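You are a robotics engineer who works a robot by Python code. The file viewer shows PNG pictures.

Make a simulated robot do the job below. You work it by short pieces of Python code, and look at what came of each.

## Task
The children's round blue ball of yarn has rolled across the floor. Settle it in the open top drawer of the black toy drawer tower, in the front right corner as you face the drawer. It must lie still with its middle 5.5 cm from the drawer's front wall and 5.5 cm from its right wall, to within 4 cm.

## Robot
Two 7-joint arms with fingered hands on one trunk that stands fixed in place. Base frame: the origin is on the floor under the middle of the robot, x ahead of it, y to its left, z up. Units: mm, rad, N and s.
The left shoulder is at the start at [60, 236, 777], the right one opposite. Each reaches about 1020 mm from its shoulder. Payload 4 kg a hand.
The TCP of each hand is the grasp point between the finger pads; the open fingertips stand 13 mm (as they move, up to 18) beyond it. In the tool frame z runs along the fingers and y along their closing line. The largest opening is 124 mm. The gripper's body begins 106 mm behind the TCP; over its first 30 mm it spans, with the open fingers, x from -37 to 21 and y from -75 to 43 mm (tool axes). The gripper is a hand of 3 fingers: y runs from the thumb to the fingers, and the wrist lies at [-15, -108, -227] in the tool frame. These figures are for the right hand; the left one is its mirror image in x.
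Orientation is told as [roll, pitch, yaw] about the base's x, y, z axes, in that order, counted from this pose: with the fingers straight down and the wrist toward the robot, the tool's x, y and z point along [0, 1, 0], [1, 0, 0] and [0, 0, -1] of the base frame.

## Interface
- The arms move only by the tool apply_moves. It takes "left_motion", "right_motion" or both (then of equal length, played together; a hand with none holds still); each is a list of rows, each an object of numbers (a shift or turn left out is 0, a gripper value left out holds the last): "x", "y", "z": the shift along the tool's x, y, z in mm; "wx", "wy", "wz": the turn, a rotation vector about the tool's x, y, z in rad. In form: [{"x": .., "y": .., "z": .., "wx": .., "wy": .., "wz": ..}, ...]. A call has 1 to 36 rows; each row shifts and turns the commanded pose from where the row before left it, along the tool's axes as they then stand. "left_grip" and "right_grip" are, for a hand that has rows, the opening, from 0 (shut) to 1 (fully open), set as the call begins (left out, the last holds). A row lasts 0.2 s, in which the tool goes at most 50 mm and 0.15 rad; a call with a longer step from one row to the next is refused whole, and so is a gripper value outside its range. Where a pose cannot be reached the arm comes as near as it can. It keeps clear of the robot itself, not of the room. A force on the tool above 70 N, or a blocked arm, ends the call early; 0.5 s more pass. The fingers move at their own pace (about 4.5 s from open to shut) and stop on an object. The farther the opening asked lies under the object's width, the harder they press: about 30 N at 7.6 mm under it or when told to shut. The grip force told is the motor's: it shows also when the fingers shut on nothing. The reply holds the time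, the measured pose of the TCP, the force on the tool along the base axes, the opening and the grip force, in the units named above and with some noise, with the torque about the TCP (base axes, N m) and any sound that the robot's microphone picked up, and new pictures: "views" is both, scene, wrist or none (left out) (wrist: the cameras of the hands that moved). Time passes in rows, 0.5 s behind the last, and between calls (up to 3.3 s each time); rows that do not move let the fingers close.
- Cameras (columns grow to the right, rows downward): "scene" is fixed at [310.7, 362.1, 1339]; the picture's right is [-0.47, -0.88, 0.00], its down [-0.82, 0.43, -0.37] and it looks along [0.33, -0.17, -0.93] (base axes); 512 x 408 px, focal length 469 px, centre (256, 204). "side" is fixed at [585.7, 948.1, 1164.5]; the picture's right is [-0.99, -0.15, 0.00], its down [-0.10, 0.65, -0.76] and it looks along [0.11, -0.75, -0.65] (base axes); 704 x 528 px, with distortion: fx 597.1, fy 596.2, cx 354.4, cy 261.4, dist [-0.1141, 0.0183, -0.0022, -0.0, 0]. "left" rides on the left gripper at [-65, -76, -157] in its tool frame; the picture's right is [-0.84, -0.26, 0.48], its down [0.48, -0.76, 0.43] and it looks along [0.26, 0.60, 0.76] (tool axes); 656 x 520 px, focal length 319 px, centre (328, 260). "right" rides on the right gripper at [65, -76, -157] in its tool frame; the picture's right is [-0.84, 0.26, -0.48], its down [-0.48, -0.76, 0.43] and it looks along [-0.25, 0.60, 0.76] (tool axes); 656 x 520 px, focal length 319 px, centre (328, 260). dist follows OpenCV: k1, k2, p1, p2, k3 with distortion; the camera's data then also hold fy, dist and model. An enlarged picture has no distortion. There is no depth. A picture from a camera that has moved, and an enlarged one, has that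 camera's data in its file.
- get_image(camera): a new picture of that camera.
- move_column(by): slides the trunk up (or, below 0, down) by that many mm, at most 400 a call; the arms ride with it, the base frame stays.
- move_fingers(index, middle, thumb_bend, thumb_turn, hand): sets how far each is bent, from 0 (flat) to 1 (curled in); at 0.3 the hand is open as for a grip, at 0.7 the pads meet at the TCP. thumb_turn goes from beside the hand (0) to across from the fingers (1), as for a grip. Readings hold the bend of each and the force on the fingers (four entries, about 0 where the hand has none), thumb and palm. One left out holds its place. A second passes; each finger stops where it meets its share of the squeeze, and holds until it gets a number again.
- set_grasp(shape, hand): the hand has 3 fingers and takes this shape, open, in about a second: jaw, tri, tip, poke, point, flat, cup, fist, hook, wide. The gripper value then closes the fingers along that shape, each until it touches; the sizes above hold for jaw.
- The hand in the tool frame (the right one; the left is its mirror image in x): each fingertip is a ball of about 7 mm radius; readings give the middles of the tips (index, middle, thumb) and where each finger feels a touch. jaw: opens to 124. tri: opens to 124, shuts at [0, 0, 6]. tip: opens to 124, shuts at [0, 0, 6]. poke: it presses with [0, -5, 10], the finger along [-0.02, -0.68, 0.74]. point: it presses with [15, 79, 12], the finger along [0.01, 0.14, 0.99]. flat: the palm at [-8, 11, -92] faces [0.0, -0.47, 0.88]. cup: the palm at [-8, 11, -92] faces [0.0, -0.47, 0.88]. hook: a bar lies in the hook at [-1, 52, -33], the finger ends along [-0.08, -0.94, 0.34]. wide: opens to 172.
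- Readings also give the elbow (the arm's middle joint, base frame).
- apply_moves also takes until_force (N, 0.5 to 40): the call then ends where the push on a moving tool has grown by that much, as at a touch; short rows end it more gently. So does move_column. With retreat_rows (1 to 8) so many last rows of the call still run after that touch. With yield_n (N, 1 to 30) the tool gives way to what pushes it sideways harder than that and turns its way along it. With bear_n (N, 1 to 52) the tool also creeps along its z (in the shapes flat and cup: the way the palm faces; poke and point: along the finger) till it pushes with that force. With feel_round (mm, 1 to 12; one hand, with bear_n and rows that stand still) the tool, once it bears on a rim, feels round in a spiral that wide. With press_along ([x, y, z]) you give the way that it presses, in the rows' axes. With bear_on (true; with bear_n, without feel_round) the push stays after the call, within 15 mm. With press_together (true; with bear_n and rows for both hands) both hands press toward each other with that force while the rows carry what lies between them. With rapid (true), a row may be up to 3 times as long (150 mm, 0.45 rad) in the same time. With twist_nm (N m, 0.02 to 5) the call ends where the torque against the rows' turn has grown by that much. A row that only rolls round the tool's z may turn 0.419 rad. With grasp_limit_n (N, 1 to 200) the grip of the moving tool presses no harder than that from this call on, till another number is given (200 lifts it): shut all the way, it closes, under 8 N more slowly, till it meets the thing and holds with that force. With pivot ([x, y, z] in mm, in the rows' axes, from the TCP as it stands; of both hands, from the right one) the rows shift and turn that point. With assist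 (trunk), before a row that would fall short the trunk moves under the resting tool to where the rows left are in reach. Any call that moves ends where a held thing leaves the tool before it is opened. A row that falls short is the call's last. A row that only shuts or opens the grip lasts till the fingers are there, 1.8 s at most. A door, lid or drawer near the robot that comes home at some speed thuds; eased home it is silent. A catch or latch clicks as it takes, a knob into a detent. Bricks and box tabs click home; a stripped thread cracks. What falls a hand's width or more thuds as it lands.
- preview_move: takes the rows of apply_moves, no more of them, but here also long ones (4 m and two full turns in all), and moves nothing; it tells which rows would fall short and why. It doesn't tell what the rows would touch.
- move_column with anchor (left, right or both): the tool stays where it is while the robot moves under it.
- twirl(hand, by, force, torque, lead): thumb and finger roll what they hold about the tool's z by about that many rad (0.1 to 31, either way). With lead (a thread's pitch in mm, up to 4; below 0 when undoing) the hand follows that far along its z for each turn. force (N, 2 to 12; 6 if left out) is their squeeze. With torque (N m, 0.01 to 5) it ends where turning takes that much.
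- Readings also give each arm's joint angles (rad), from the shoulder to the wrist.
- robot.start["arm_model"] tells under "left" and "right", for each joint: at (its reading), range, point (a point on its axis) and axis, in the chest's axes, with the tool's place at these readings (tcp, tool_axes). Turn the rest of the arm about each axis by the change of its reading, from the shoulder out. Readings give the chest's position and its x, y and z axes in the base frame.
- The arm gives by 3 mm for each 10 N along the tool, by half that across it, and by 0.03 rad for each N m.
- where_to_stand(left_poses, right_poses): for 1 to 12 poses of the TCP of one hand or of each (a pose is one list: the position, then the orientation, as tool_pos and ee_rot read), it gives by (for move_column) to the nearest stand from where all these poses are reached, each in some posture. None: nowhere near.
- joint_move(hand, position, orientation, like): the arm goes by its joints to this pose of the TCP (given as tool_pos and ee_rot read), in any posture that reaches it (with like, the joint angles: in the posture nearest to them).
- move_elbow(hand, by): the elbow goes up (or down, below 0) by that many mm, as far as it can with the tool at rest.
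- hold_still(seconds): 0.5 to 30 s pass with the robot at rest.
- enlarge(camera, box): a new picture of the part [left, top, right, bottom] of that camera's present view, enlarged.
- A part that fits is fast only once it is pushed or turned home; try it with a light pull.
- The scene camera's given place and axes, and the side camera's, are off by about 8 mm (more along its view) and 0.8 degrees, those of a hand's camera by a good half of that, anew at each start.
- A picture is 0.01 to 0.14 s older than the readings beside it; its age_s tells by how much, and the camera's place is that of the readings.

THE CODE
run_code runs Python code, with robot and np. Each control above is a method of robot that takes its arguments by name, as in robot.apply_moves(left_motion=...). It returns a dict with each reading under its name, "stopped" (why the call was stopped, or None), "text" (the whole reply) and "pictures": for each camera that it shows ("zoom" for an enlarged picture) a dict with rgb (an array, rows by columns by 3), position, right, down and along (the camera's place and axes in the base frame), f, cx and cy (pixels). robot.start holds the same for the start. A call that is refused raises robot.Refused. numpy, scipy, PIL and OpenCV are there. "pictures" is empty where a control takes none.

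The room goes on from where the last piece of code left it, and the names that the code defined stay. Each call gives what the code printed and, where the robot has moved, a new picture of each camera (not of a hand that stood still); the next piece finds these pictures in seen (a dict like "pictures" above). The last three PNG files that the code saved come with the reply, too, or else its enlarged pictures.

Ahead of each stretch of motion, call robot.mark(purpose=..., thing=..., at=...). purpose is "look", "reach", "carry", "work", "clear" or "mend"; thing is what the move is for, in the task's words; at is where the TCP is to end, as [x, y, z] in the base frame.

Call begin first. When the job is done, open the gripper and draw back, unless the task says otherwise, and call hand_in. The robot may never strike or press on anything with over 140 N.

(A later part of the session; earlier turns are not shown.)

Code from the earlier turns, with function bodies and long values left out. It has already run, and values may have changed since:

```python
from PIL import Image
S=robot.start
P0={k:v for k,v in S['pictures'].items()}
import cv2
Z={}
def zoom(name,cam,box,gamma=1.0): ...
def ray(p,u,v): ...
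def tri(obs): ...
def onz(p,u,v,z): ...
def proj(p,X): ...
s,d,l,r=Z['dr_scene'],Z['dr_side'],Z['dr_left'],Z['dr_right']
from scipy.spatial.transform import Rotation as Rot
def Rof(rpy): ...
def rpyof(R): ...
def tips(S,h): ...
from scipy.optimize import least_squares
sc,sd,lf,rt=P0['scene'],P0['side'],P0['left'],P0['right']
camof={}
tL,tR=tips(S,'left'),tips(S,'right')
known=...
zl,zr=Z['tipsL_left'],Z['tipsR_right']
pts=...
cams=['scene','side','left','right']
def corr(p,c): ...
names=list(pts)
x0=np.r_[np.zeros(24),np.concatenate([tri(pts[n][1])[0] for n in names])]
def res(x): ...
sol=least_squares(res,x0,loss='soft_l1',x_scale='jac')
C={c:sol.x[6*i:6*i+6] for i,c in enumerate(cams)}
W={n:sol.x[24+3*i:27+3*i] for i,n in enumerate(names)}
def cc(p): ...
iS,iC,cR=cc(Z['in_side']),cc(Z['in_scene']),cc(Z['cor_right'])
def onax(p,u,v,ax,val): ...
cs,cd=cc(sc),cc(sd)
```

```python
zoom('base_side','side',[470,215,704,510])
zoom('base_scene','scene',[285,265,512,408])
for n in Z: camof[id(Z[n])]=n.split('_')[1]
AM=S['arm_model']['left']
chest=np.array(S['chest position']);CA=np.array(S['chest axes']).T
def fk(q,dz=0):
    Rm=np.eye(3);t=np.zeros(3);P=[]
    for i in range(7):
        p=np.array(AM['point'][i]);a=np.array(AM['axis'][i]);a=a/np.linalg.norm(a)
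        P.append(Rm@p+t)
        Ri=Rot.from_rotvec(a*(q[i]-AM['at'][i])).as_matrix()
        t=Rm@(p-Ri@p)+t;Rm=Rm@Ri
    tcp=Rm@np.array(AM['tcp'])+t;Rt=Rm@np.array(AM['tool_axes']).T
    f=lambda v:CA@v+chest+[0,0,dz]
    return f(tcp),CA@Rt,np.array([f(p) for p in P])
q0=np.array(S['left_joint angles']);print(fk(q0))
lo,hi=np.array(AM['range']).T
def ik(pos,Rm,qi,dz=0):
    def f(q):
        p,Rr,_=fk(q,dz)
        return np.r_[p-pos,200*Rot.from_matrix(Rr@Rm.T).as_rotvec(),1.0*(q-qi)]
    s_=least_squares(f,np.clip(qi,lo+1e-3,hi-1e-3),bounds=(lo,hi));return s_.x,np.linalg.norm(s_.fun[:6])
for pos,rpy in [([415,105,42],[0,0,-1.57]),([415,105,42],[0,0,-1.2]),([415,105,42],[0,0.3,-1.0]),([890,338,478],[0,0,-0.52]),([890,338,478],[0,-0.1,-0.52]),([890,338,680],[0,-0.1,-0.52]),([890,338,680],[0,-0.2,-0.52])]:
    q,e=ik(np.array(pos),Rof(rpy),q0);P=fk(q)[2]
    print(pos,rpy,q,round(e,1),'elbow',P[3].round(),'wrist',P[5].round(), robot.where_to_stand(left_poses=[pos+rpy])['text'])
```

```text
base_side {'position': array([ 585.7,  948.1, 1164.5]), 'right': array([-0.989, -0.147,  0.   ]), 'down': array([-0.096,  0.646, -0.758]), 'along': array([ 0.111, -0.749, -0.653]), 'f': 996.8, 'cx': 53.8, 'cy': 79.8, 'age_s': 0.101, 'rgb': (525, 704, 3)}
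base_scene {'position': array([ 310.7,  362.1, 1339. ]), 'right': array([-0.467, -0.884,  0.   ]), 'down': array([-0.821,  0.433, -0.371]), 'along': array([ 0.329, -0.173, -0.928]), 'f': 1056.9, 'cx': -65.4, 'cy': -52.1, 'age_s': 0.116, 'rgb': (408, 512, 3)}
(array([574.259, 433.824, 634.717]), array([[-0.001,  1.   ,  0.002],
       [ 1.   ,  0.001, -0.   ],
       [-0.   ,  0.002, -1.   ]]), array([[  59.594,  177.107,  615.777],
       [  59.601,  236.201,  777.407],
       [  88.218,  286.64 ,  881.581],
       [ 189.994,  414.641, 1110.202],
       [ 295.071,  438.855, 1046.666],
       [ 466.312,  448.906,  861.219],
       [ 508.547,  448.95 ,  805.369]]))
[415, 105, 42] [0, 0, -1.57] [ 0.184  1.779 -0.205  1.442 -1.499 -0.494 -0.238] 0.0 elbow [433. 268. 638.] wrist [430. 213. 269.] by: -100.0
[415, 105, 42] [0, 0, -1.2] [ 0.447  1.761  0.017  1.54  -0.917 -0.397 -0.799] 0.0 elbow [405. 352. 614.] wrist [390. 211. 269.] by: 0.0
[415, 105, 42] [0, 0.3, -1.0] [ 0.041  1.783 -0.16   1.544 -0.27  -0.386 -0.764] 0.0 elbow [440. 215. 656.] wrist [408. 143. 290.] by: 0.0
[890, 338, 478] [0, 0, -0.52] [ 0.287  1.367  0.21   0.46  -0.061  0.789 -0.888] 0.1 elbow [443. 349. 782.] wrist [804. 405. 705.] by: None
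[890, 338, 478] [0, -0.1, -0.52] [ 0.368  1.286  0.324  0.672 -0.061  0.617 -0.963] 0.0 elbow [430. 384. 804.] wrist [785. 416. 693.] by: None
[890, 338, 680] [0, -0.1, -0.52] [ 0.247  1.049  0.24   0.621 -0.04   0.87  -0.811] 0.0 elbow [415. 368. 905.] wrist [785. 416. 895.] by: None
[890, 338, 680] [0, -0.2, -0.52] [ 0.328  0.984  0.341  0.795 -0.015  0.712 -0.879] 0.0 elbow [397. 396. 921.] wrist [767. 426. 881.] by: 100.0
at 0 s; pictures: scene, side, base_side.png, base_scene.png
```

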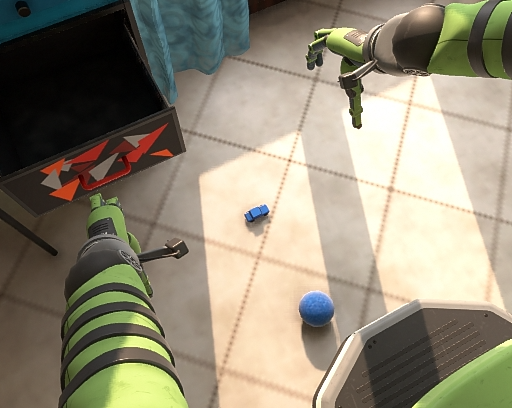

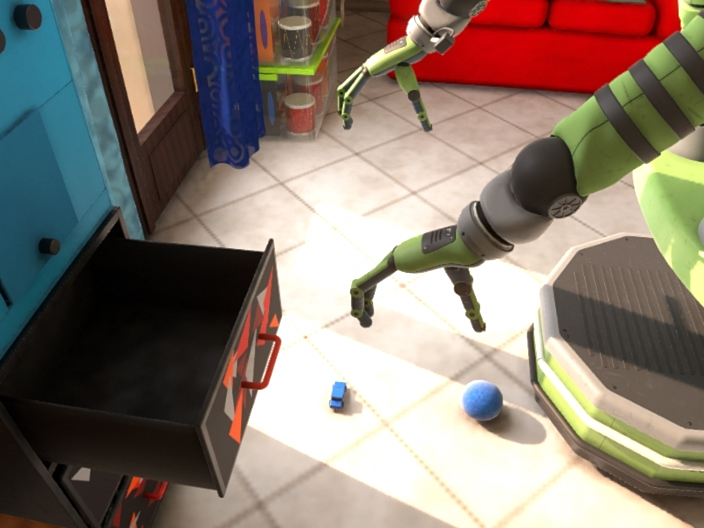

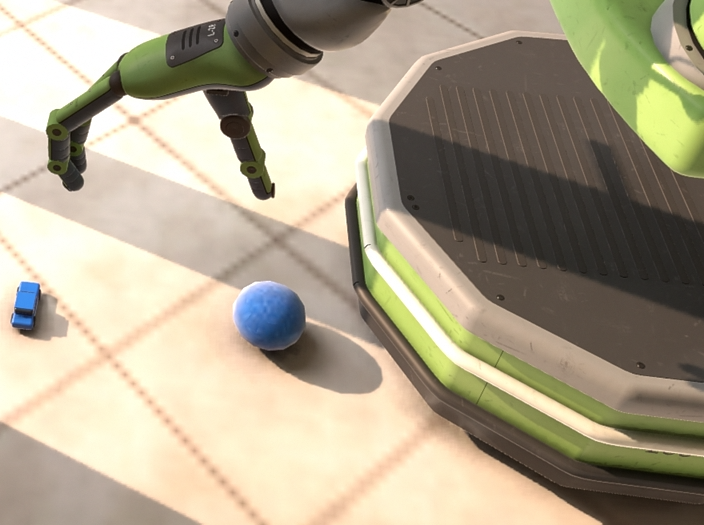

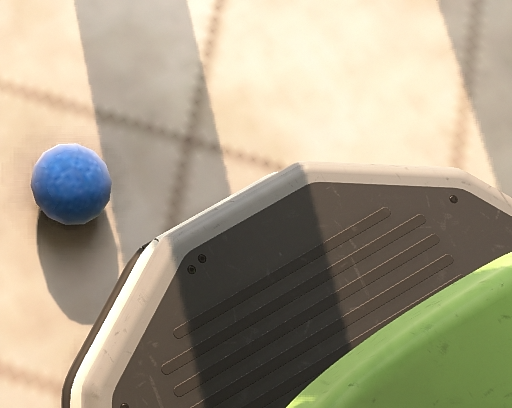

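```python
bS,bC=cc(Z['base_side']),cc(Z['base_scene'])
print('screw',tri([(bS,411,198),(bC,202,258)]),tri([(bS,438,69),(bC,453,199)]),tri([(bS,501,297),(bC,124,406)]))
print('bumper corner',tri([(bS,357,287),(bC,144,246)]), 'white',tri([(bS,368,245),(bC,155,239)]))
def rows_between(p0,Ra,p1,Rb,n):
    rv=Rot.from_matrix(Ra.T@Rb).as_rotvec()
    poses=[(p0+(p1-p0)*k/n,Ra@Rot.from_rotvec(rv*k/n).as_matrix()) for k in range(n+1)]
    return rows_of(poses)
def rows_of(poses):
    out=[]
    for (pa,Ra),(pb,Rb) in zip(poses[:-1],poses[1:]):
        t=Ra.T@(pb-pa);w=Rot.from_matrix(Ra.T@Rb).as_rotvec()
        out.append(dict(zip(['x','y','z','wx','wy','wz'],[float(a) for a in np.r_[t,w]])))
    return out
p_now=np.array(S['left_tool_pos']);R_now=Rof(S['left_ee_rot'])
for rpy in ([0,0,-0.52],[0,-0.1,-0.52],[0,-0.2,-0.52],[0,-0.3,-0.52],[0,-0.3,-0.8]):
    a=np.array([890,338,680.]);b=np.array([890,338,478.])
    rr=robot.preview_move(left_motion=rows_between(p_now,R_now,a,Rof(rpy),8)+rows_between(a,Rof(rpy),b,Rof(rpy),5))
    print(rpy,rr['text'])
for rpy in ([0,0,-1.57],[0,0,-1.2],[0,0,-0.9],[0,0.2,-0.6]):
    a=np.array([415,105,200.]);b=np.array([415,105,40.])
    rr=robot.preview_move(left_motion=rows_between(p_now,R_now,a,Rof(rpy),14)+rows_between(a,Rof(rpy),b,Rof(rpy),5))
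    print(rpy,rr['text'])
print(rr.keys())
```

```text
screw (array([273.9,  68.5, 263.1]), [0.3, 0.3]) (array([ 204.6, -189.7,  261.9]), [0.6, 0.6]) (array([194.8, 208. , 265.3]), [0.9, 0.9])
bumper corner (array([308.2,  75.1,  91.9]), [2.7, 2.7]) white (array([310.7,  80.9, 183.1]), [0.7, 0.7])
[0, 0, -0.52] every row is in reach
left fingertips at the last pose, as now bent (base frame): [[945.0, 297.0, 474.0], [954.0, 311.0, 474.0], [829.0, 372.0, 477.0]]
[0, -0.1, -0.52] every row is in reach
left fingertips at the last pose, as now bent (base frame): [[946.0, 296.0, 481.0], [954.0, 311.0, 481.0], [830.0, 372.0, 470.0]]
[0, -0.2, -0.52] every row is in reach
left fingertips at the last pose, as now bent (base frame): [[945.0, 297.0, 488.0], [954.0, 311.0, 488.0], [831.0, 371.0, 464.0]]
[0, -0.3, -0.52] every row is in reach
left fingertips at the last pose, as now bent (base frame): [[944.0, 297.0, 495.0], [952.0, 312.0, 495.0], [833.0, 370.0, 457.0]]
[0, -0.3, -0.8] every row is in reach
left fingertips at the last pose, as now bent (base frame): [[931.0, 284.0, 495.0], [943.0, 296.0, 495.0], [844.0, 384.0, 457.0]]
[0, 0, -1.57] every row is in reach
left fingertips at the last pose, as now bent (base frame): [[407.0, 36.0, 36.0], [424.0, 36.0, 36.0], [415.0, 174.0, 39.0]]
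[0, 0, -1.2] every row is in reach
left fingertips at the last pose, as now bent (base frame): [[433.0, 37.0, 36.0], [449.0, 44.0, 36.0], [390.0, 169.0, 39.0]]
[0, 0, -0.9] left hand would fall short: row 18, 19 (row 18: the arm would meet the robot's body; short by 16.0 mm and 0.0 rad; no clear posture reaches the last pose from here; it does with the tool turned by [0.209, 0.157, 0.0] rad about the base axes; with assist the robot looks for a place from which the rows are in reach)
left fingertips at the last pose, as now bent (base frame): [[452.0, 46.0, 36.0], [465.0, 56.0, 36.0], [372.0, 159.0, 39.0]]
[0, 0.2, -0.6] every row is in reach
left fingertips at the last pose, as now bent (base frame): [[466.0, 60.0, 22.0], [476.0, 74.0, 22.0], [359.0, 143.0, 52.0]]
dict_keys(['stopped', 'text', 'every row is in reach', 'left fingertips at the last pose, as now bent (base frame)', 'pictures'])
at 0 s; pictures: scene, side
```

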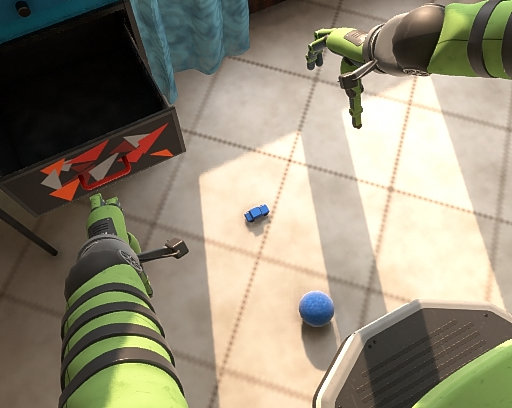

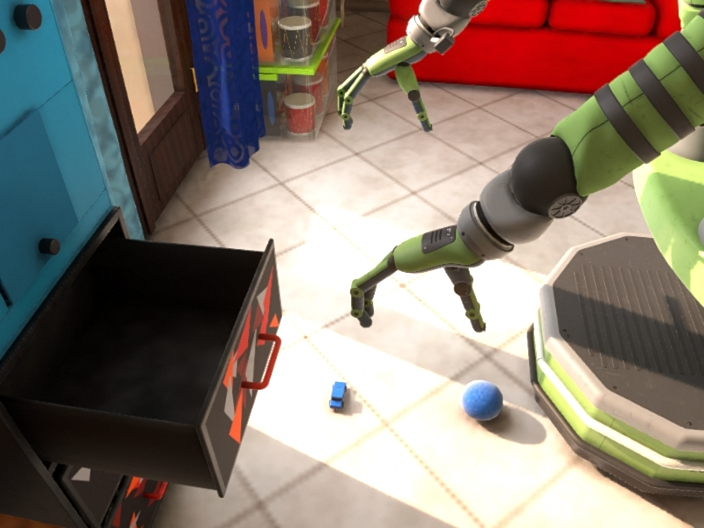

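```python
zoom('handL_side','side',[335,135,595,345])
camof[id(Z['handL_side'])]='side'
tS=cc(Z['tipsL_side'])
def tool(X): return (R_now.T@(X-p_now)).round(0)
for nm,uv,y in [('PIP',(87,231),457),('PIPout',(61,225),457),('DIP',(88,318),453),('DIPout',(65,315),453),('MCP',(235,112),450),('nail',(103,362),444),('thumb nail',(622,372),434),('thumbIP',(565,322),443),('thumbIPout',(597,310),434),('thumbMCP',(525,218),448),('thumbMCPout',(568,190),434),('thumb base out',(552,132),434),('palm heel',(615,105),445),('ring',(700,65),449)]:
    print(nm,tool(onax(tS,*uv,1,y)))
```

```text
handL_side {'position': array([ 585.7,  948.1, 1164.5]), 'right': array([-0.989, -0.147,  0.   ]), 'down': array([-0.096,  0.646, -0.758]), 'along': array([ 0.111, -0.749, -0.653]), 'f': 1456.4, 'cx': 75.3, 'cy': 315.3, 'age_s': 0.101, 'rgb': (525, 704, 3)}
PIP [ 23.  80. -57.]
PIPout [ 23.  87. -59.]
DIP [ 19.  80. -18.]
DIPout [ 19.  87. -18.]
MCP [  16.   41. -101.]
nail [10. 77. 10.]
thumb nail [ -1. -78.   1.]
thumbIP [  8. -57. -27.]
thumbIPout [ -1. -67. -24.]
thumbMCP [ 13. -41. -70.]
thumbMCPout [ -1. -53. -70.]
thumb base out [ -1. -46. -90.]
palm heel [  10.  -60. -111.]
ring [  14.  -79. -131.]
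at 0 s; pictures: handL_side.png
```

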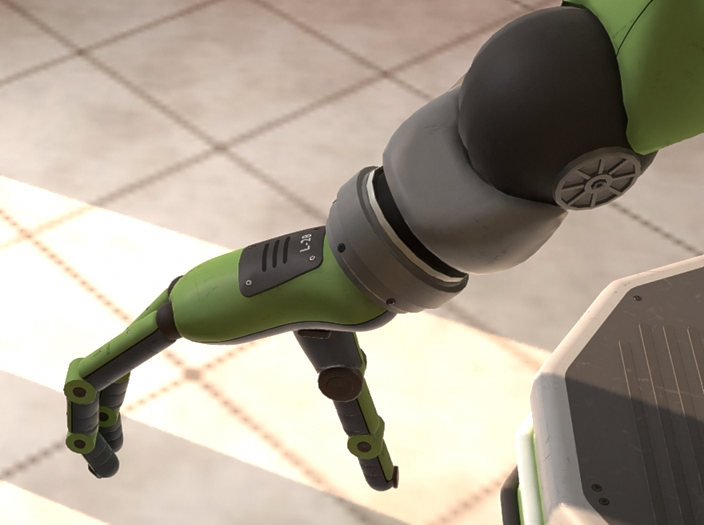

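```python
from math import comb
def path(ctrl,Ra,Rb,vmax=42,wmax=0.12,rot_span=(0,1),ramp=3):
    ctrl=np.array(ctrl,float);m=len(ctrl)-1
    u=np.linspace(0,1,801)
    Pp=sum(comb(m,i)*((1-u)**(m-i)*u**i)[:,None]*ctrl[i] for i in range(m+1))
    L=np.r_[0,np.cumsum(np.linalg.norm(np.diff(Pp,axis=0),axis=1))]
    rv=Rot.from_matrix(Ra.T@Rb).as_rotvec()
    for n in range(2,80):
        k=np.arange(n);w=np.minimum(1,np.minimum(k+0.7,n-k-0.3)/ramp);sfr=np.r_[0,np.cumsum(w)]/w.sum()
        poses=[]
        for s_ in sfr:
            p=np.array([np.interp(s_*L[-1],L,Pp[:,j]) for j in range(3)])
            t=np.clip((s_-rot_span[0])/(rot_span[1]-rot_span[0]),0,1)
            poses.append((p,Ra@Rot.from_rotvec(rv*t).as_matrix()))
        rows=rows_of(poses)
        if max(np.linalg.norm([a['x'],a['y'],a['z']]) for a in rows)<=vmax and max(np.linalg.norm([a['wx'],a['wy'],a['wz']]) for a in rows)<=wmax: return rows,poses
Rg=Rof([0,0,-1.45])
pre=np.array([415,105,150.])
rows,poses=path([p_now,[490,260,520],[415,105,360],pre],R_now,Rg,rot_span=(0,0.8))
pv=robot.preview_move(left_motion=rows);print(len(rows),pv['text'])
if 'every row is in reach' in pv['text']:
    robot.mark(purpose='reach',thing='blue ball of yarn',at=[415,105,45])
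    r1=robot.apply_moves(left_motion=rows,left_grip=1.0)
    print(r1['text'])
```

```text
18 every row is in reach
left fingertips at the last pose, as now bent (base frame): [[415.0, 35.0, 145.0], [432.0, 37.0, 145.0], [406.0, 173.0, 148.0]]
clock: 4.7
left_tool_pos: [415.4, 103.9, 149.7]
left_ee_rot: [-0.006, -0.001, -1.446]
left_wrist_force: [-0.3, 1.0, 0.2]
left_torque: [0.02, 0.0, 0.02]
left_gripper_width: 123.5
left_grasp_force: 0.1
left_shape: jaw
left_bend: [0.3, 0.3, 0.3, 0.98]
left_finger forces: [0.1, 0.1, 0.0, 0.0, 0.0, 0.0]
left_fingertips: [[-8.2, 68.7, 5.5], [9.5, 68.9, 5.3], [-0.1, -69.1, 2.6]]
left_joint angles: [0.501, 1.517, 0.173, 1.813, -0.813, -0.166, -1.143]
left_elbow: [412.8, 406.2, 697.8]
right_tool_pos: [664.7, 13.4, 674.5]
right_ee_rot: [-0.002, 0.002, 0.001]
right_wrist_force: [0.2, -0.6, 1.1]
right_torque: [0.04, -0.03, 0.01]
right_gripper_width: 123.7
right_grasp_force: 0.0
right_shape: jaw
right_bend: [0.3, 0.3, 0.3, 0.98]
right_finger forces: [0.1, 0.0, 0.0, 0.0, 0.0, 0.1]
right_fingertips: [[8.1, 68.5, 4.2], [-8.7, 68.4, 5.5], [-0.2, -68.8, 2.0]]
right_joint angles: [-0.902, 0.761, -0.579, 1.717, -0.569, 0.365, 0.925]
right_elbow: [260.9, -121.1, 1100.8]
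left joints allow a turn about the tool's z of: [4.712, -6.283]
trunk travel left (down, up): [-140.0, 450.0]
chest position: [1.2, 1.2, 777.1]
chest axes: [[1.0, 0.0, -0.0023], [0.0, 1.0, -0.0008], [0.0023, 0.0008, 1.0]]
at 5 s; pictures: scene, left, side
```

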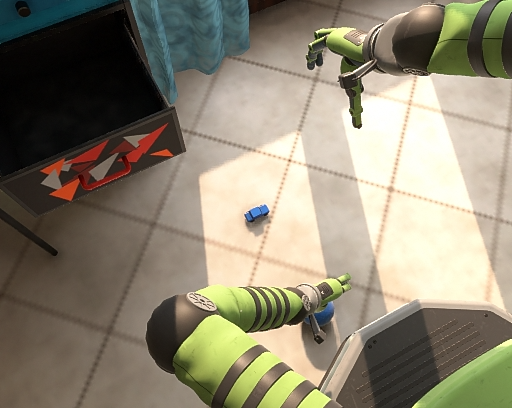

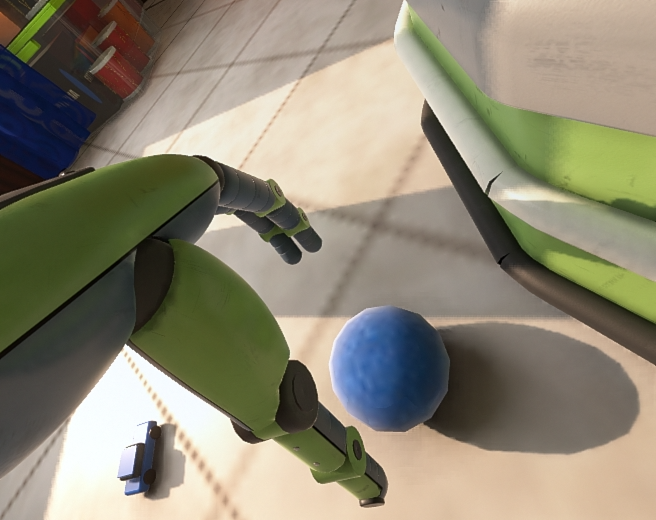

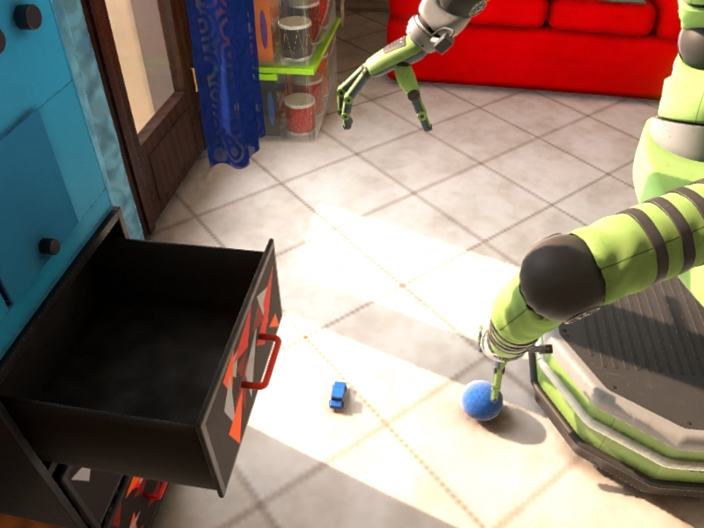

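```python
cl_t=R_now.T@C['left'][:3];cl_w=R_now.T@C['left'][3:]
def cleft(p,rd):
    Rm=Rof(rd['left_ee_rot']);return corr(p,np.r_[Rm@cl_t,Rm@cl_w])
pz=zoom('ball1_left','left',[300,290,480,450])
def fitball(p,mask):
    cn=max(cv2.findContours(mask.astype(np.uint8),cv2.RETR_EXTERNAL,cv2.CHAIN_APPROX_NONE)[0],key=len)[:,0]
    D=np.array([ray(p,u+.5,v+.5)[1] for u,v in cn])
    a=least_squares(lambda a:(D@a-1)*1000,np.linalg.lstsq(D,np.ones(len(D)),rcond=None)[0],loss='cauchy',f_scale=.5).x
    ang=np.arccos(1/np.linalg.norm(a));return a/np.linalg.norm(a),ang,cn
im=pz['rgb'].astype(int);mask=(im[...,2]-im[...,0])>8
mask=cv2.morphologyEx(mask.astype(np.uint8),cv2.MORPH_OPEN,np.ones((5,5)))
for p in (pz,cleft(pz,r1)):
    a,ang,cn=fitball(p,mask)
    o=p['position'];t=o[2]/(np.sin(ang)-a[2]);print((o+a*t).round(1),t*np.sin(ang))
v=pz['rgb'].copy();v[cn[:,1],cn[:,0]]=[255,0,0];Image.fromarray(v).save('ball1_left.png')
print('F8',onax(cleft(seen['left'],r1),377,226,2,0),onax(seen['left'],377,226,2,0))
print('car',onax(cleft(seen['left'],r1),141,459,2,13))
print('bumper',tri([(bS,357,287),(bC,144,246),(cleft(seen['left'],r1),503,260)]),tri([(bS,368,245),(bC,155,239),(cleft(seen['left'],r1),491,182)]))
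```

```text
ball1_left {'position': array([342.9, 171.2, 306.8]), 'right': array([-0.865,  0.15 , -0.478]), 'down': array([ 0.383,  0.813, -0.438]), 'along': array([ 0.323, -0.562, -0.761]), 'f': 1036.2, 'cx': 126.5, 'cy': -97.5, 'age_s': 0.113, 'rgb': (520, 656, 3)}
[418.7 101.   46.7] 46.72294588408555
[416.2 101.1  45.6] 45.62633046139975
F8 [396.6 -67.2   0. ] [401.1 -72.4   0. ]
car [749.7 111.   13. ]
bumper (array([309. ,  74.4,  91.4]), [3.8, 1.7, 2.1]) (array([311.6,  80.2, 181.4]), [1.9, 0.2, 2.1])
at 5 s; pictures: ball1_left.png
```

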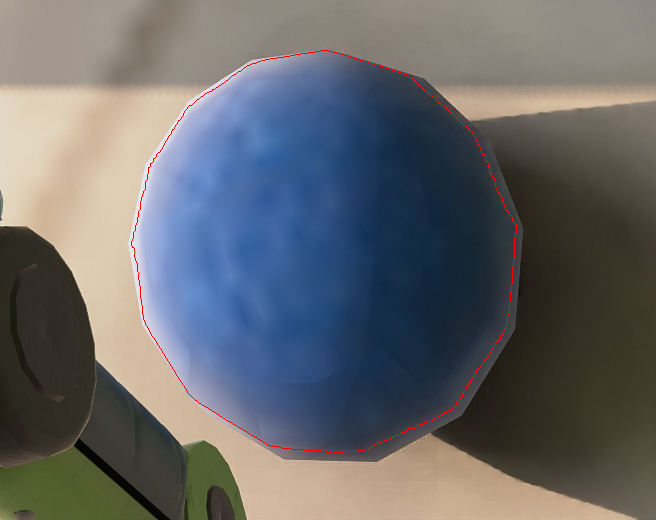

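```python
V=[(326,50),(424,78),(487,138),(523,229),(515,329),(463,415),(378,461),(284,460),(190,400),(143,322),(129,245),(146,166),(185,104),(250,60)]
def fitpts(p,V):
    D=np.array([ray(p,u,v)[1] for u,v in V]);a=np.linalg.lstsq(D,np.ones(len(D)),rcond=None)[0]
    return a/np.linalg.norm(a),np.arccos(1/np.linalg.norm(a))
for p in (pz,cleft(pz,r1)):
    a,ang=fitpts(p,V);o=p['position'];t=o[2]/(np.sin(ang)-a[2]);print((o+a*t).round(1),t*np.sin(ang))
g=np.array([414.5,103.5,44.])
rows,_=path([pre,g],Rg,Rg,vmax=25,ramp=2)
print(len(rows),robot.preview_move(left_motion=rows)['text'])
```

```text
[417.5 102.2  48.4] 48.362005928710204
[415.  102.3  47.2] 47.227576713831816
6 every row is in reach
left fingertips at the last pose, as now bent (base frame): [[415.0, 34.0, 39.0], [432.0, 36.0, 39.0], [406.0, 171.0, 42.0]]
at 5 s; pictures: scene, side
```

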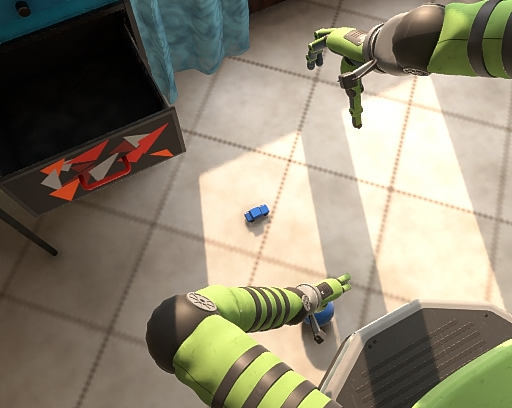

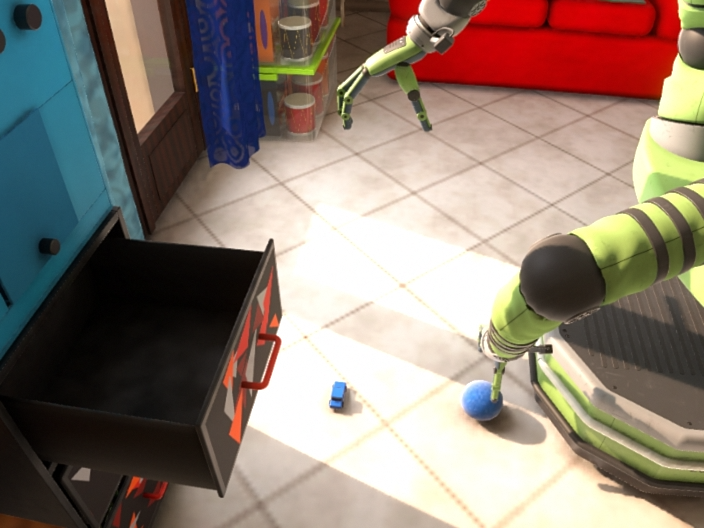

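```python
g=np.array([415.0,103.5,46.])
rows,_=path([pre,g],Rg,Rg,vmax=25,ramp=2)
robot.mark(purpose='reach',thing='blue ball of yarn',at=g.tolist())
r2=robot.apply_moves(left_motion=rows,views='wrist')
def brief(r):
    print({k:r[k] for k in r if k.startswith('left') or k in('stopped','clock','chest position') or 'sound' in k})
brief(r2)
```

```text
{'stopped': None, 'clock': 6.5, 'left_tool_pos': [416.3, 101.6, 48.6], 'left_ee_rot': [-0.005, -0.015, -1.442], 'left_wrist_force': [1.0, -4.5, 6.7], 'left_torque': [-0.46, 0.0, 0.08], 'left_gripper_width': 118.4, 'left_grasp_force': 0.0, 'left_shape': 'jaw', 'left_bend': [0.29, 0.3, 0.33, 0.98], 'left_finger forces': [5.7, 0.2, 0.0, 0.0, 0.0, 0.0], 'left_fingertips': [[-8.4, 70.3, 3.8], [9.5, 68.9, 5.3], [-0.1, -69.1, 2.6]], 'left_touch': [[-9.1, 67.0, 6.1], None, None], 'left_joint angles': [0.703, 1.784, 0.29, 1.497, -0.983, 0.01, -1.216], 'left_elbow': [356.7, 416.8, 583.8], "left joints allow a turn about the tool's z of": [3.491, -0.524], 'chest position': [1.0, 1.2, 777.1]}
at 6 s; pictures: scene, left, side
```

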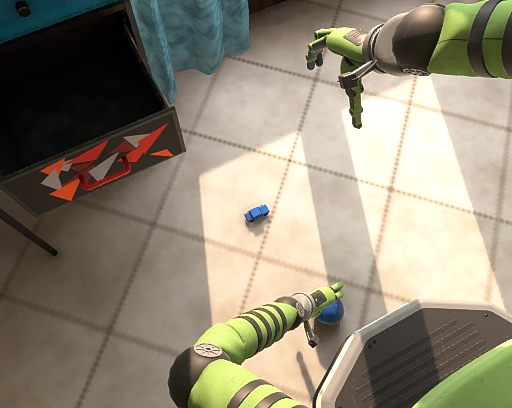

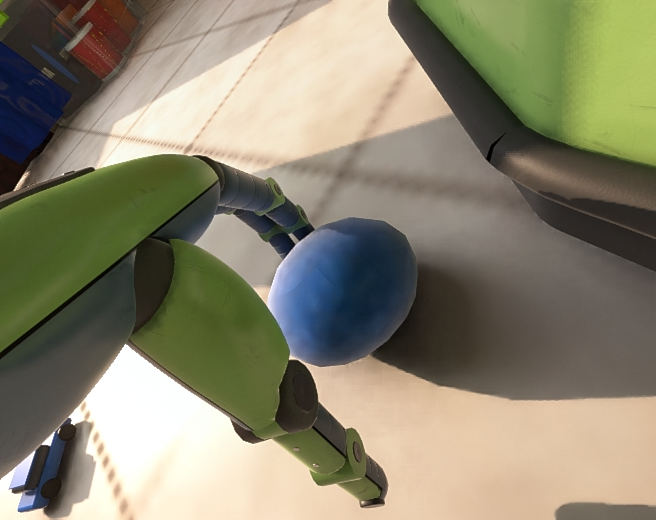

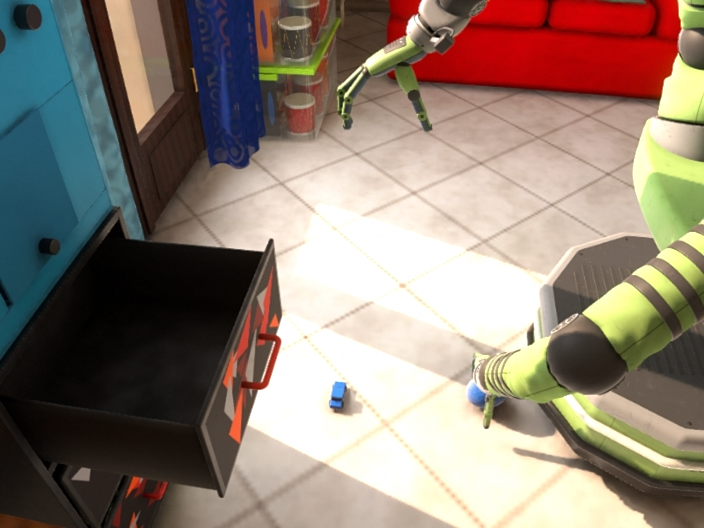

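```python
Image.fromarray(r2['pictures']['left']['rgb']).save('r2left.png')
rz=robot.enlarge(camera='left',box=[220,190,460,400]);print(rz['text'])
pz=rz['pictures']['zoom'];Image.fromarray((255*(pz['rgb']/255.)**.7).astype(np.uint8)).save('b2.png')
zoom('ball2_scene','scene',[276,269,356,349]);camof[id(Z['ball2_scene'])]='scene'
print({k:v for k,v in pz.items() if k!='rgb'})
```

```text
2.48 times; it has an f, cx and cy of its own
ball2_scene {'position': array([ 310.7,  362.1, 1339. ]), 'right': array([-0.467, -0.884,  0.   ]), 'down': array([-0.821,  0.433, -0.371]), 'along': array([ 0.329, -0.173, -0.928]), 'f': 2389.8, 'cx': -50.0, 'cy': -331.5, 'age_s': 0.098, 'rgb': (408, 512, 3)}
{'position': array([343. , 169.3, 206.5]), 'right': array([-0.865,  0.14 , -0.481]), 'down': array([ 0.38 ,  0.808, -0.449]), 'along': array([ 0.327, -0.572, -0.753]), 'f': 789.5, 'cx': 298.3, 'cy': 173.3, 'age_s': 0.096}
at 6 s; pictures: r2left.png, b2.png, ball2_scene.png
```

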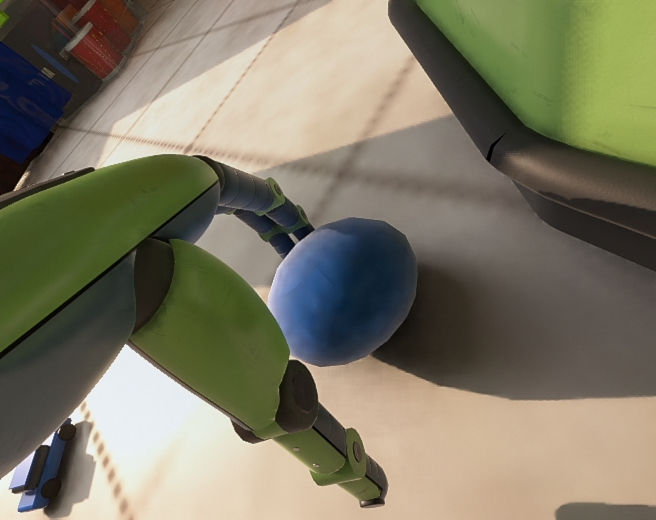

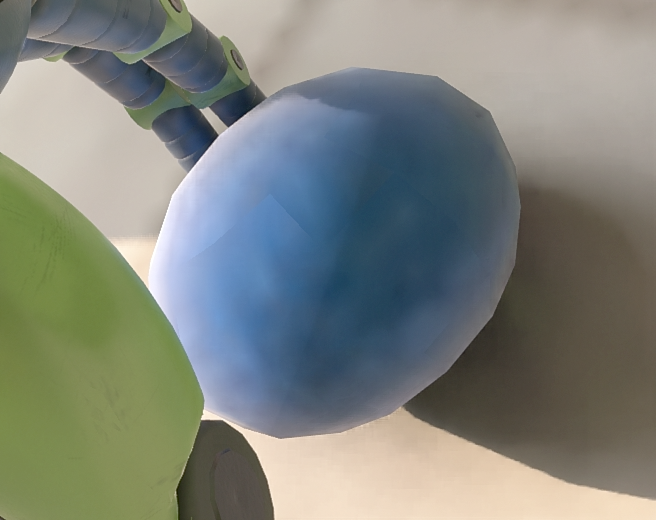

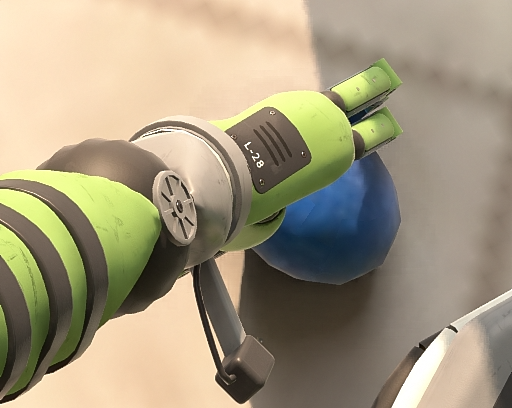

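```python
zoom('ball2_side','side',[432,350,532,450]);camof[id(Z['ball2_side'])]='side'
Vsc=[(272,111),(309,126),(338,160),(350,200),(346,239),(323,273),(288,293),(246,294),(208,279),(179,245),(167,204),(172,165),(195,131),(231,112)]
Vsd=[(350,156),(393,168),(430,195),(453,231),(458,291),(445,318),(425,346),(389,363),(345,366),(302,352),(265,324),(242,288),(238,232),(270,177),(305,159)]
V2=[(354,68),(437,76),(489,111),(513,162),(520,205),(515,265),(493,318),(447,371),(391,414),(340,432),(280,438),(235,424),(149,283),(157,237),(172,195),(219,135),(280,90)]
V2sc=[(381,156),(395,183),(401,211),(398,236),(382,264),(362,275),(337,285),(300,279),(272,266),(253,249)]
def ell_res(c,A,obs):
    # A: maps the unit sphere to the ellipsoid
    Ai=np.linalg.inv(A);out=[]
    for p,Vs in obs:
        for u,v in Vs:
            o,dd=ray(p,u,v);o=Ai@(o-c);dd=Ai@dd;dd/=np.linalg.norm(dd)
            out.append((np.linalg.norm(o-dd*(o@dd))-1)*45)
    return np.array(out)
def symA(x): return np.array([[x[0],x[3],x[4]],[x[3],x[1],x[5]],[x[4],x[5],x[2]]])
def shift(p,dv): q=dict(p);q['position']=p['position']+dv;return q
def fit_ell(obs,x0):
    def f(x):
        A=symA(x[3:9]);ob=[(shift(p,x[9+3*i:12+3*i]),Vs) for i,(p,Vs) in enumerate(obs)]
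        return np.r_[ell_res(x[:3],A,ob)/0.4,(x[2]-np.linalg.norm(A[2]))/.5,x[9:]/3,(x[3:9]-[45,45,45,0,0,0])/30]
    s_=least_squares(f,np.r_[x0,45,45,45,0,0,0,np.zeros(3*len(obs))]);A=symA(s_.x[3:9]);w,vv=np.linalg.eigh(A)
    print('c',s_.x[:3],'axes',w,'\n',vv.T,'shifts',s_.x[9:],'rms',np.sqrt(np.mean(s_.fun**2)));return s_.x[:3],A
c1,A1=fit_ell([(cc(Z['ball_scene']),Vsc),(cc(Z['ball_side']),Vsd),(cleft(Z['ball1_left'],r1),V)],[415,103,45])
c2,A2=fit_ell([(cc(Z['ball2_scene']),V2sc),(cleft(pz,r2),V2)],[405,76,45])
```

```text
ball2_side {'position': array([ 585.7,  948.1, 1164.5]), 'right': array([-0.989, -0.147,  0.   ]), 'down': array([-0.096,  0.646, -0.758]), 'along': array([ 0.111, -0.749, -0.653]), 'f': 3000.5, 'cx': -301.0, 'cy': -448.4, 'age_s': 0.117, 'rgb': (525, 704, 3)}
c [416.082  99.694  36.555] axes [36.196 49.299 50.085] 
 [[ 0.043 -0.13  -0.991]
 [ 0.278 -0.951  0.137]
 [ 0.96   0.282  0.004]] shifts [ 0.68  -1.598  1.437  1.796  1.328 -2.216 -2.476  0.27  -1.716] rms 0.6675550127775111
c [404.1    73.214  41.217] axes [38.089 47.074 49.111] 
 [[ 0.229 -0.521  0.822]
 [-0.277  0.775  0.569]
 [ 0.933  0.358 -0.033]] shifts [ 1.039 -1.602  0.269 -1.039  1.602 -0.127] rms 0.7065036139695704
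at 6 s; pictures: ball2_side.png
```

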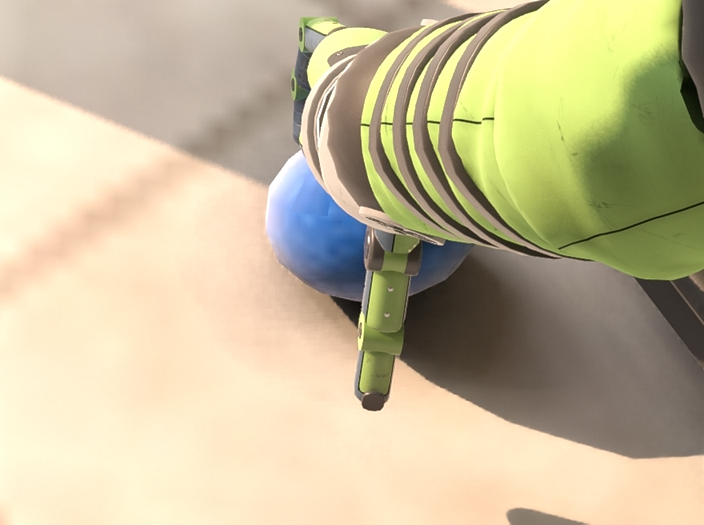

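```python
V2sd=[(302,150),(283,165),(269,189),(265,230),(272,254),(296,277),(328,295),(358,300),(414,291),(439,277),(458,263),(470,244)]
c2,A2=fit_ell([(cc(Z['ball2_scene']),V2sc),(cleft(pz,r2),V2),(cc(Z['ball2_side']),V2sd)],[405,76,45])
T=tips(r2,'left');print(T)
def ell_dist(c,A,X):
    f=lambda a:c+A@np.array([np.cos(a[0])*np.cos(a[1]),np.sin(a[0])*np.cos(a[1]),np.sin(a[1])])
    d0=np.linalg.solve(A,X-c);a=least_squares(lambda a:f(a)-X,[np.arctan2(d0[1],d0[0]),np.arcsin(d0[2]/np.linalg.norm(d0))]).x
    return np.linalg.norm(f(a)-X)*np.sign(np.linalg.norm(d0)-1),f(a)
for t in T: print(ell_dist(c2,A2,t),ell_dist(c1,A1,t))
R2=Rof(r2['left_ee_rot']);p2=np.array(r2['left_tool_pos'])
print('in tool',R2.T@(c2-p2),R2.T@(c1-p2))
print('floor contact',c2-A2@A2[2]/np.linalg.norm(A2[2]))
print(r2['text'])
zoom('fing_left','left',[240,160,360,280],0.6)
```

```text
c [403.247  75.239  46.727] axes [37.76  47.564 53.083] 
 [[-0.307  0.676 -0.67 ]
 [ 0.919  0.393 -0.025]
 [-0.247  0.624  0.742]] shifts [ 1.783 -0.564 -0.608 -0.091  1.673  2.487 -1.691 -1.109  1.494] rms 0.7754969255425374
[[416.986  30.753  45.897]
 [434.554  34.416  44.287]
 [407.319 170.067  44.964]]
(np.float64(3.2781270462126617), array([415.98 ,  33.744,  45.01 ])) (np.float64(20.222851225860435), array([416.609,  50.784,  43.146]))
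(np.float64(7.544938840907356), array([430.246,  40.38 ,  42.614])) (np.float64(18.991000008318206), array([429.404,  52.594,  42.364]))
(np.float64(50.3264411440767), array([406.786, 120.391,  53.014])) (np.float64(23.11746326727557), array([410.246, 147.732,  39.766]))
in tool [-16.32   24.436   2.321] [-0.401  1.681 12.073]
floor contact [409.098  61.661  -0.094]
clock: 6.5
left_tool_pos: [416.3, 101.6, 48.6]
left_ee_rot: [-0.005, -0.015, -1.442]
left_wrist_force: [1.0, -4.5, 6.7]
left_torque: [-0.46, 0.0, 0.08]
left_gripper_width: 118.4
left_grasp_force: 0.0
left_shape: jaw
left_bend: [0.29, 0.3, 0.33, 0.98]
left_finger forces: [5.7, 0.2, 0.0, 0.0, 0.0, 0.0]
left_fingertips: [[-8.4, 70.3, 3.8], [9.5, 68.9, 5.3], [-0.1, -69.1, 2.6]]
left_touch: [[-9.1, 67.0, 6.1], -, -]
left_joint angles: [0.703, 1.784, 0.29, 1.497, -0.983, 0.01, -1.216]
left_elbow: [356.7, 416.8, 583.8]
right_tool_pos: [664.6, 13.7, 674.6]
right_ee_rot: [-0.002, 0.002, 0.001]
right_wrist_force: [0.0, 0.8, -0.4]
right_torque: [0.01, -0.01, 0.01]
right_gripper_width: 123.7
right_grasp_force: 0.2
right_shape: jaw
right_bend: [0.3, 0.3, 0.3, 0.98]
right_finger forces: [0.0, 0.0, 0.0, 0.1, 0.0, 0.0]
right_fingertips: [[8.1, 68.5, 4.2], [-8.7, 68.4, 5.5], [-0.2, -68.8, 2.0]]
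right_joint angles: [-0.902, 0.763, -0.579, 1.717, -0.567, 0.365, 0.925]
right_elbow: [261.3, -118.7, 1099.9]
left joints allow a turn about the tool's z of: [3.491, -0.524]
trunk travel left (down, up): [-140.0, 450.0]
chest position: [1.0, 1.2, 777.1]
chest axes: [[1.0, -0.0001, -0.0019], [0.0001, 1.0, -0.0008], [0.0019, 0.0008, 1.0]]
fing_left {'position': array([343. , 169.3, 206.5]), 'right': array([-0.865,  0.14 , -0.481]), 'down': array([ 0.38 ,  0.808, -0.449]), 'along': array([ 0.327, -0.572, -0.753]), 'f': 1381.6, 'cx': 449.3, 'cy': 433.3, 'age_s': 0.096, 'rgb': (520, 656, 3)}
at 6 s; pictures: fing_left.png
```

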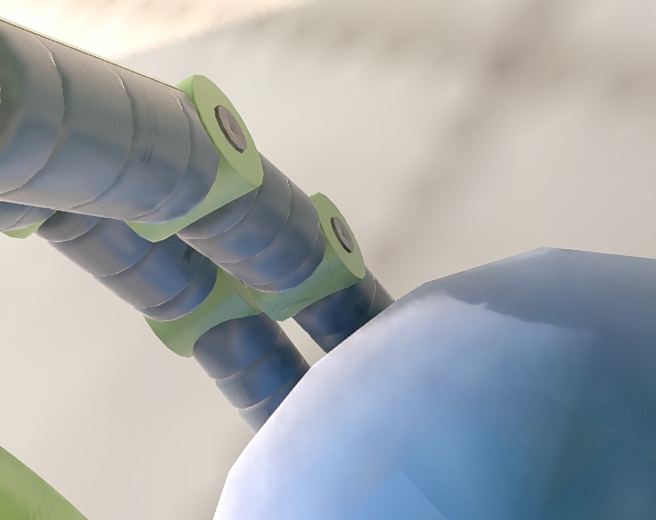

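```python
g2=g+[0,-4,14]
rows,_=path([g,g2],Rg,Rg,vmax=4,ramp=1)
robot.mark(purpose='mend',thing='blue ball of yarn',at=g2.tolist())
r3=robot.apply_moves(left_motion=rows,views='wrist')
brief(r3);Image.fromarray(r3['pictures']['left']['rgb']).save('r3left.png')
```

```text
{'stopped': None, 'clock': 7.9, 'left_tool_pos': [415.5, 99.9, 59.5], 'left_ee_rot': [-0.005, 0.001, -1.446], 'left_wrist_force': [-0.1, -0.3, -0.1], 'left_torque': [-0.04, 0.02, 0.01], 'left_gripper_width': 123.2, 'left_grasp_force': 0.1, 'left_shape': 'jaw', 'left_bend': [0.3, 0.3, 0.3, 0.98], 'left_finger forces': [0.1, 0.0, 0.1, 0.1, 0.0, 0.0], 'left_fingertips': [[-8.7, 67.4, 4.3], [9.5, 68.9, 5.3], [-0.1, -69.1, 2.6]], 'left_joint angles': [0.637, 1.745, 0.243, 1.541, -0.944, -0.044, -1.182], 'left_elbow': [373.6, 408.3, 602.5], "left joints allow a turn about the tool's z of": [3.665, -0.349], 'chest position': [1.2, 1.2, 777.1]}
at 8 s; pictures: scene, left, side, r3left.png
```

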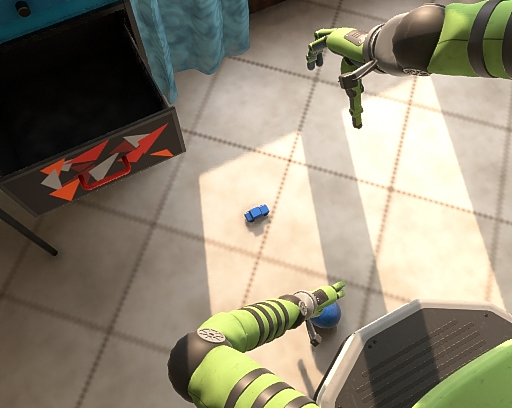

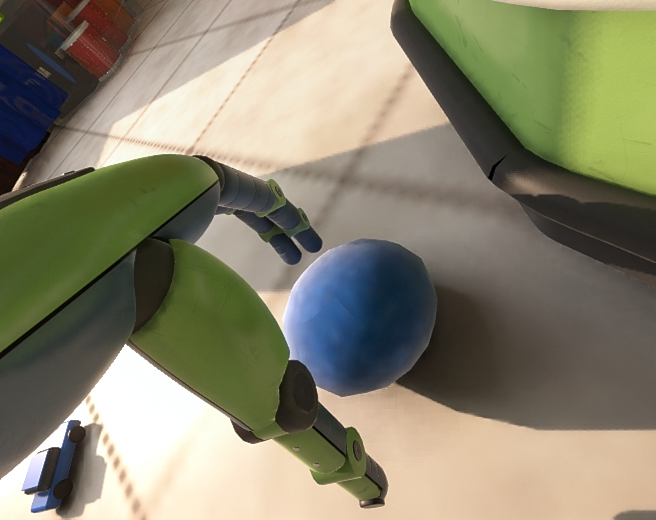

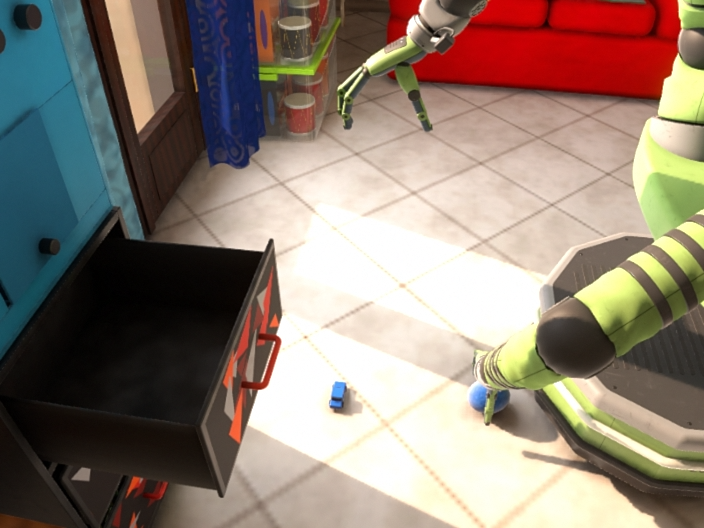

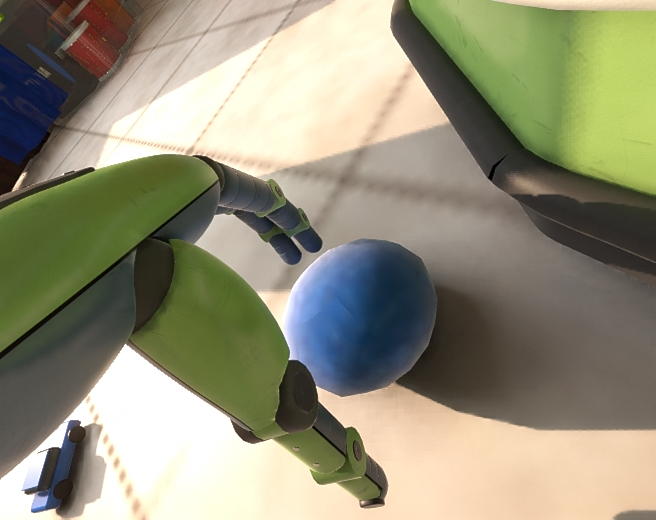

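```python
zoom('ball3_left','left',[260,220,460,415],0.75)
zoom('ball3_scene','scene',[290,280,360,350],0.8);camof[id(Z['ball3_scene'])]='scene'
zoom('ball3_side','side',[444,350,534,440]);camof[id(Z['ball3_side'])]='side'
```

```text
ball3_left {'position': array([343.4, 166.3, 218.4]), 'right': array([-0.865,  0.151, -0.479]), 'down': array([ 0.384,  0.814, -0.437]), 'along': array([ 0.324, -0.562, -0.761]), 'f': 850.2, 'cx': 242.7, 'cy': 106.7, 'age_s': 0.117, 'rgb': (520, 656, 3)}
ball3_scene {'position': array([ 310.7,  362.1, 1339. ]), 'right': array([-0.467, -0.884,  0.   ]), 'down': array([-0.821,  0.433, -0.371]), 'along': array([ 0.329, -0.173, -0.928]), 'f': 2731.2, 'cx': -146.2, 'cy': -443.0, 'age_s': 0.12, 'rgb': (408, 512, 3)}
ball3_side {'position': array([ 585.7,  948.1, 1164.5]), 'right': array([-0.989, -0.147,  0.   ]), 'down': array([-0.096,  0.646, -0.758]), 'along': array([ 0.111, -0.749, -0.653]), 'f': 3337.0, 'cx': -413.3, 'cy': -499.1, 'age_s': 0.105, 'rgb': (525, 704, 3)}
at 8 s; pictures: ball3_left.png, ball3_scene.png, ball3_side.png
```

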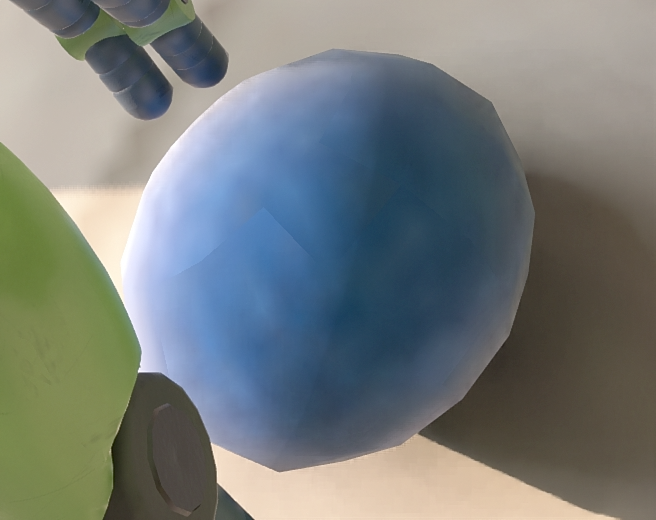

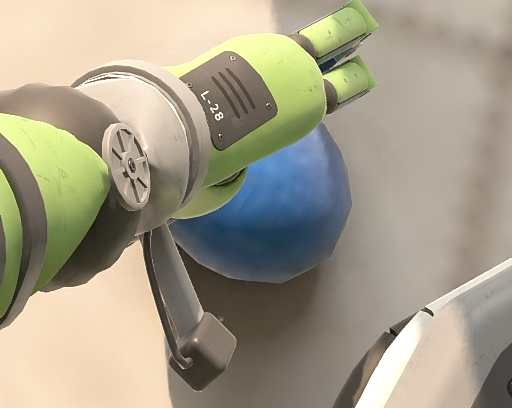

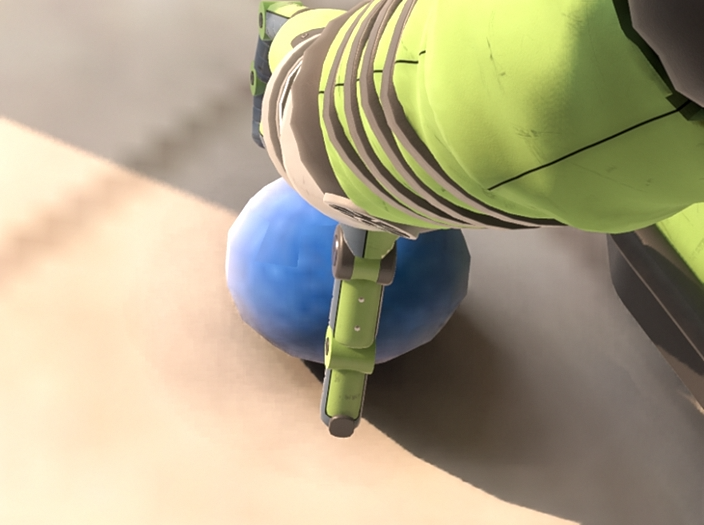

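```python
V3=[(332,49),(393,54),(433,64),(492,101),(525,171),(535,213),(527,277),(511,334),(464,398),(402,446),(279,472),(216,445),(121,267),(146,180),(190,125),(241,82)]
V3sc=[(324,123),(344,160),(352,205),(333,255),(283,283),(229,278),(194,261),(170,232)]
V3sd=[(280,177),(258,191),(228,231),(225,277),(241,318),(268,341),(302,359),(385,362),(432,342),(467,293),(470,255),(461,231)]
c3,A3=fit_ell([(cc(Z['ball3_scene']),V3sc),(cleft(Z['ball3_left'],r3),V3),(cc(Z['ball3_side']),V3sd)],[400,90,42])
R3=Rof(r3['left_ee_rot']);p3=np.array(r3['left_tool_pos'])
print('in tool',R3.T@(c3-p3))
for t in tips(r3,'left'): print(t,ell_dist(c3,A3,t))
for yaw in(-1.45,-1.6,-1.75):
    rows,_=path([g2,[c3[0],c3[1],58],[c3[0],c3[1],36]],Rg,Rof([0,0,yaw]),vmax=7,wmax=0.04,ramp=1.5)
    print(yaw,len(rows),robot.preview_move(left_motion=rows)['text'])
```

```text
c [400.067  86.012  40.652] axes [38.229 47.912 49.536] 
 [[ 0.211 -0.401  0.891]
 [ 0.259  0.902  0.345]
 [ 0.943 -0.158 -0.294]] shifts [ 1.301 -1.135  0.815 -2.178  1.    -2.991  0.877  0.135 -0.46 ] rms 0.8634383878258636
in tool [-16.948  11.877  18.922]
[415.235  31.943  55.176] (np.float64(14.621963823080007), array([411.513,  44.731,  49.142]))
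[433.475  32.72   54.084] (np.float64(20.261643856945646), array([423.861,  48.951,  46.689]))
[406.787 168.451  56.97 ] (np.float64(36.815481392266754), array([404.115, 132.114,  51.694]))
-1.45 7 every row is in reach
left fingertips at the last pose, as now bent (base frame): [[401.0, 17.0, 31.0], [418.0, 18.0, 31.0], [392.0, 154.0, 34.0]]
-1.6 7 every row is in reach
left fingertips at the last pose, as now bent (base frame): [[390.0, 18.0, 31.0], [407.0, 16.0, 31.0], [402.0, 154.0, 34.0]]
-1.75 9 every row is in reach
left fingertips at the last pose, as now bent (base frame): [[380.0, 20.0, 31.0], [397.0, 16.0, 31.0], [412.0, 154.0, 34.0]]
at 8 s; pictures: scene, side
```

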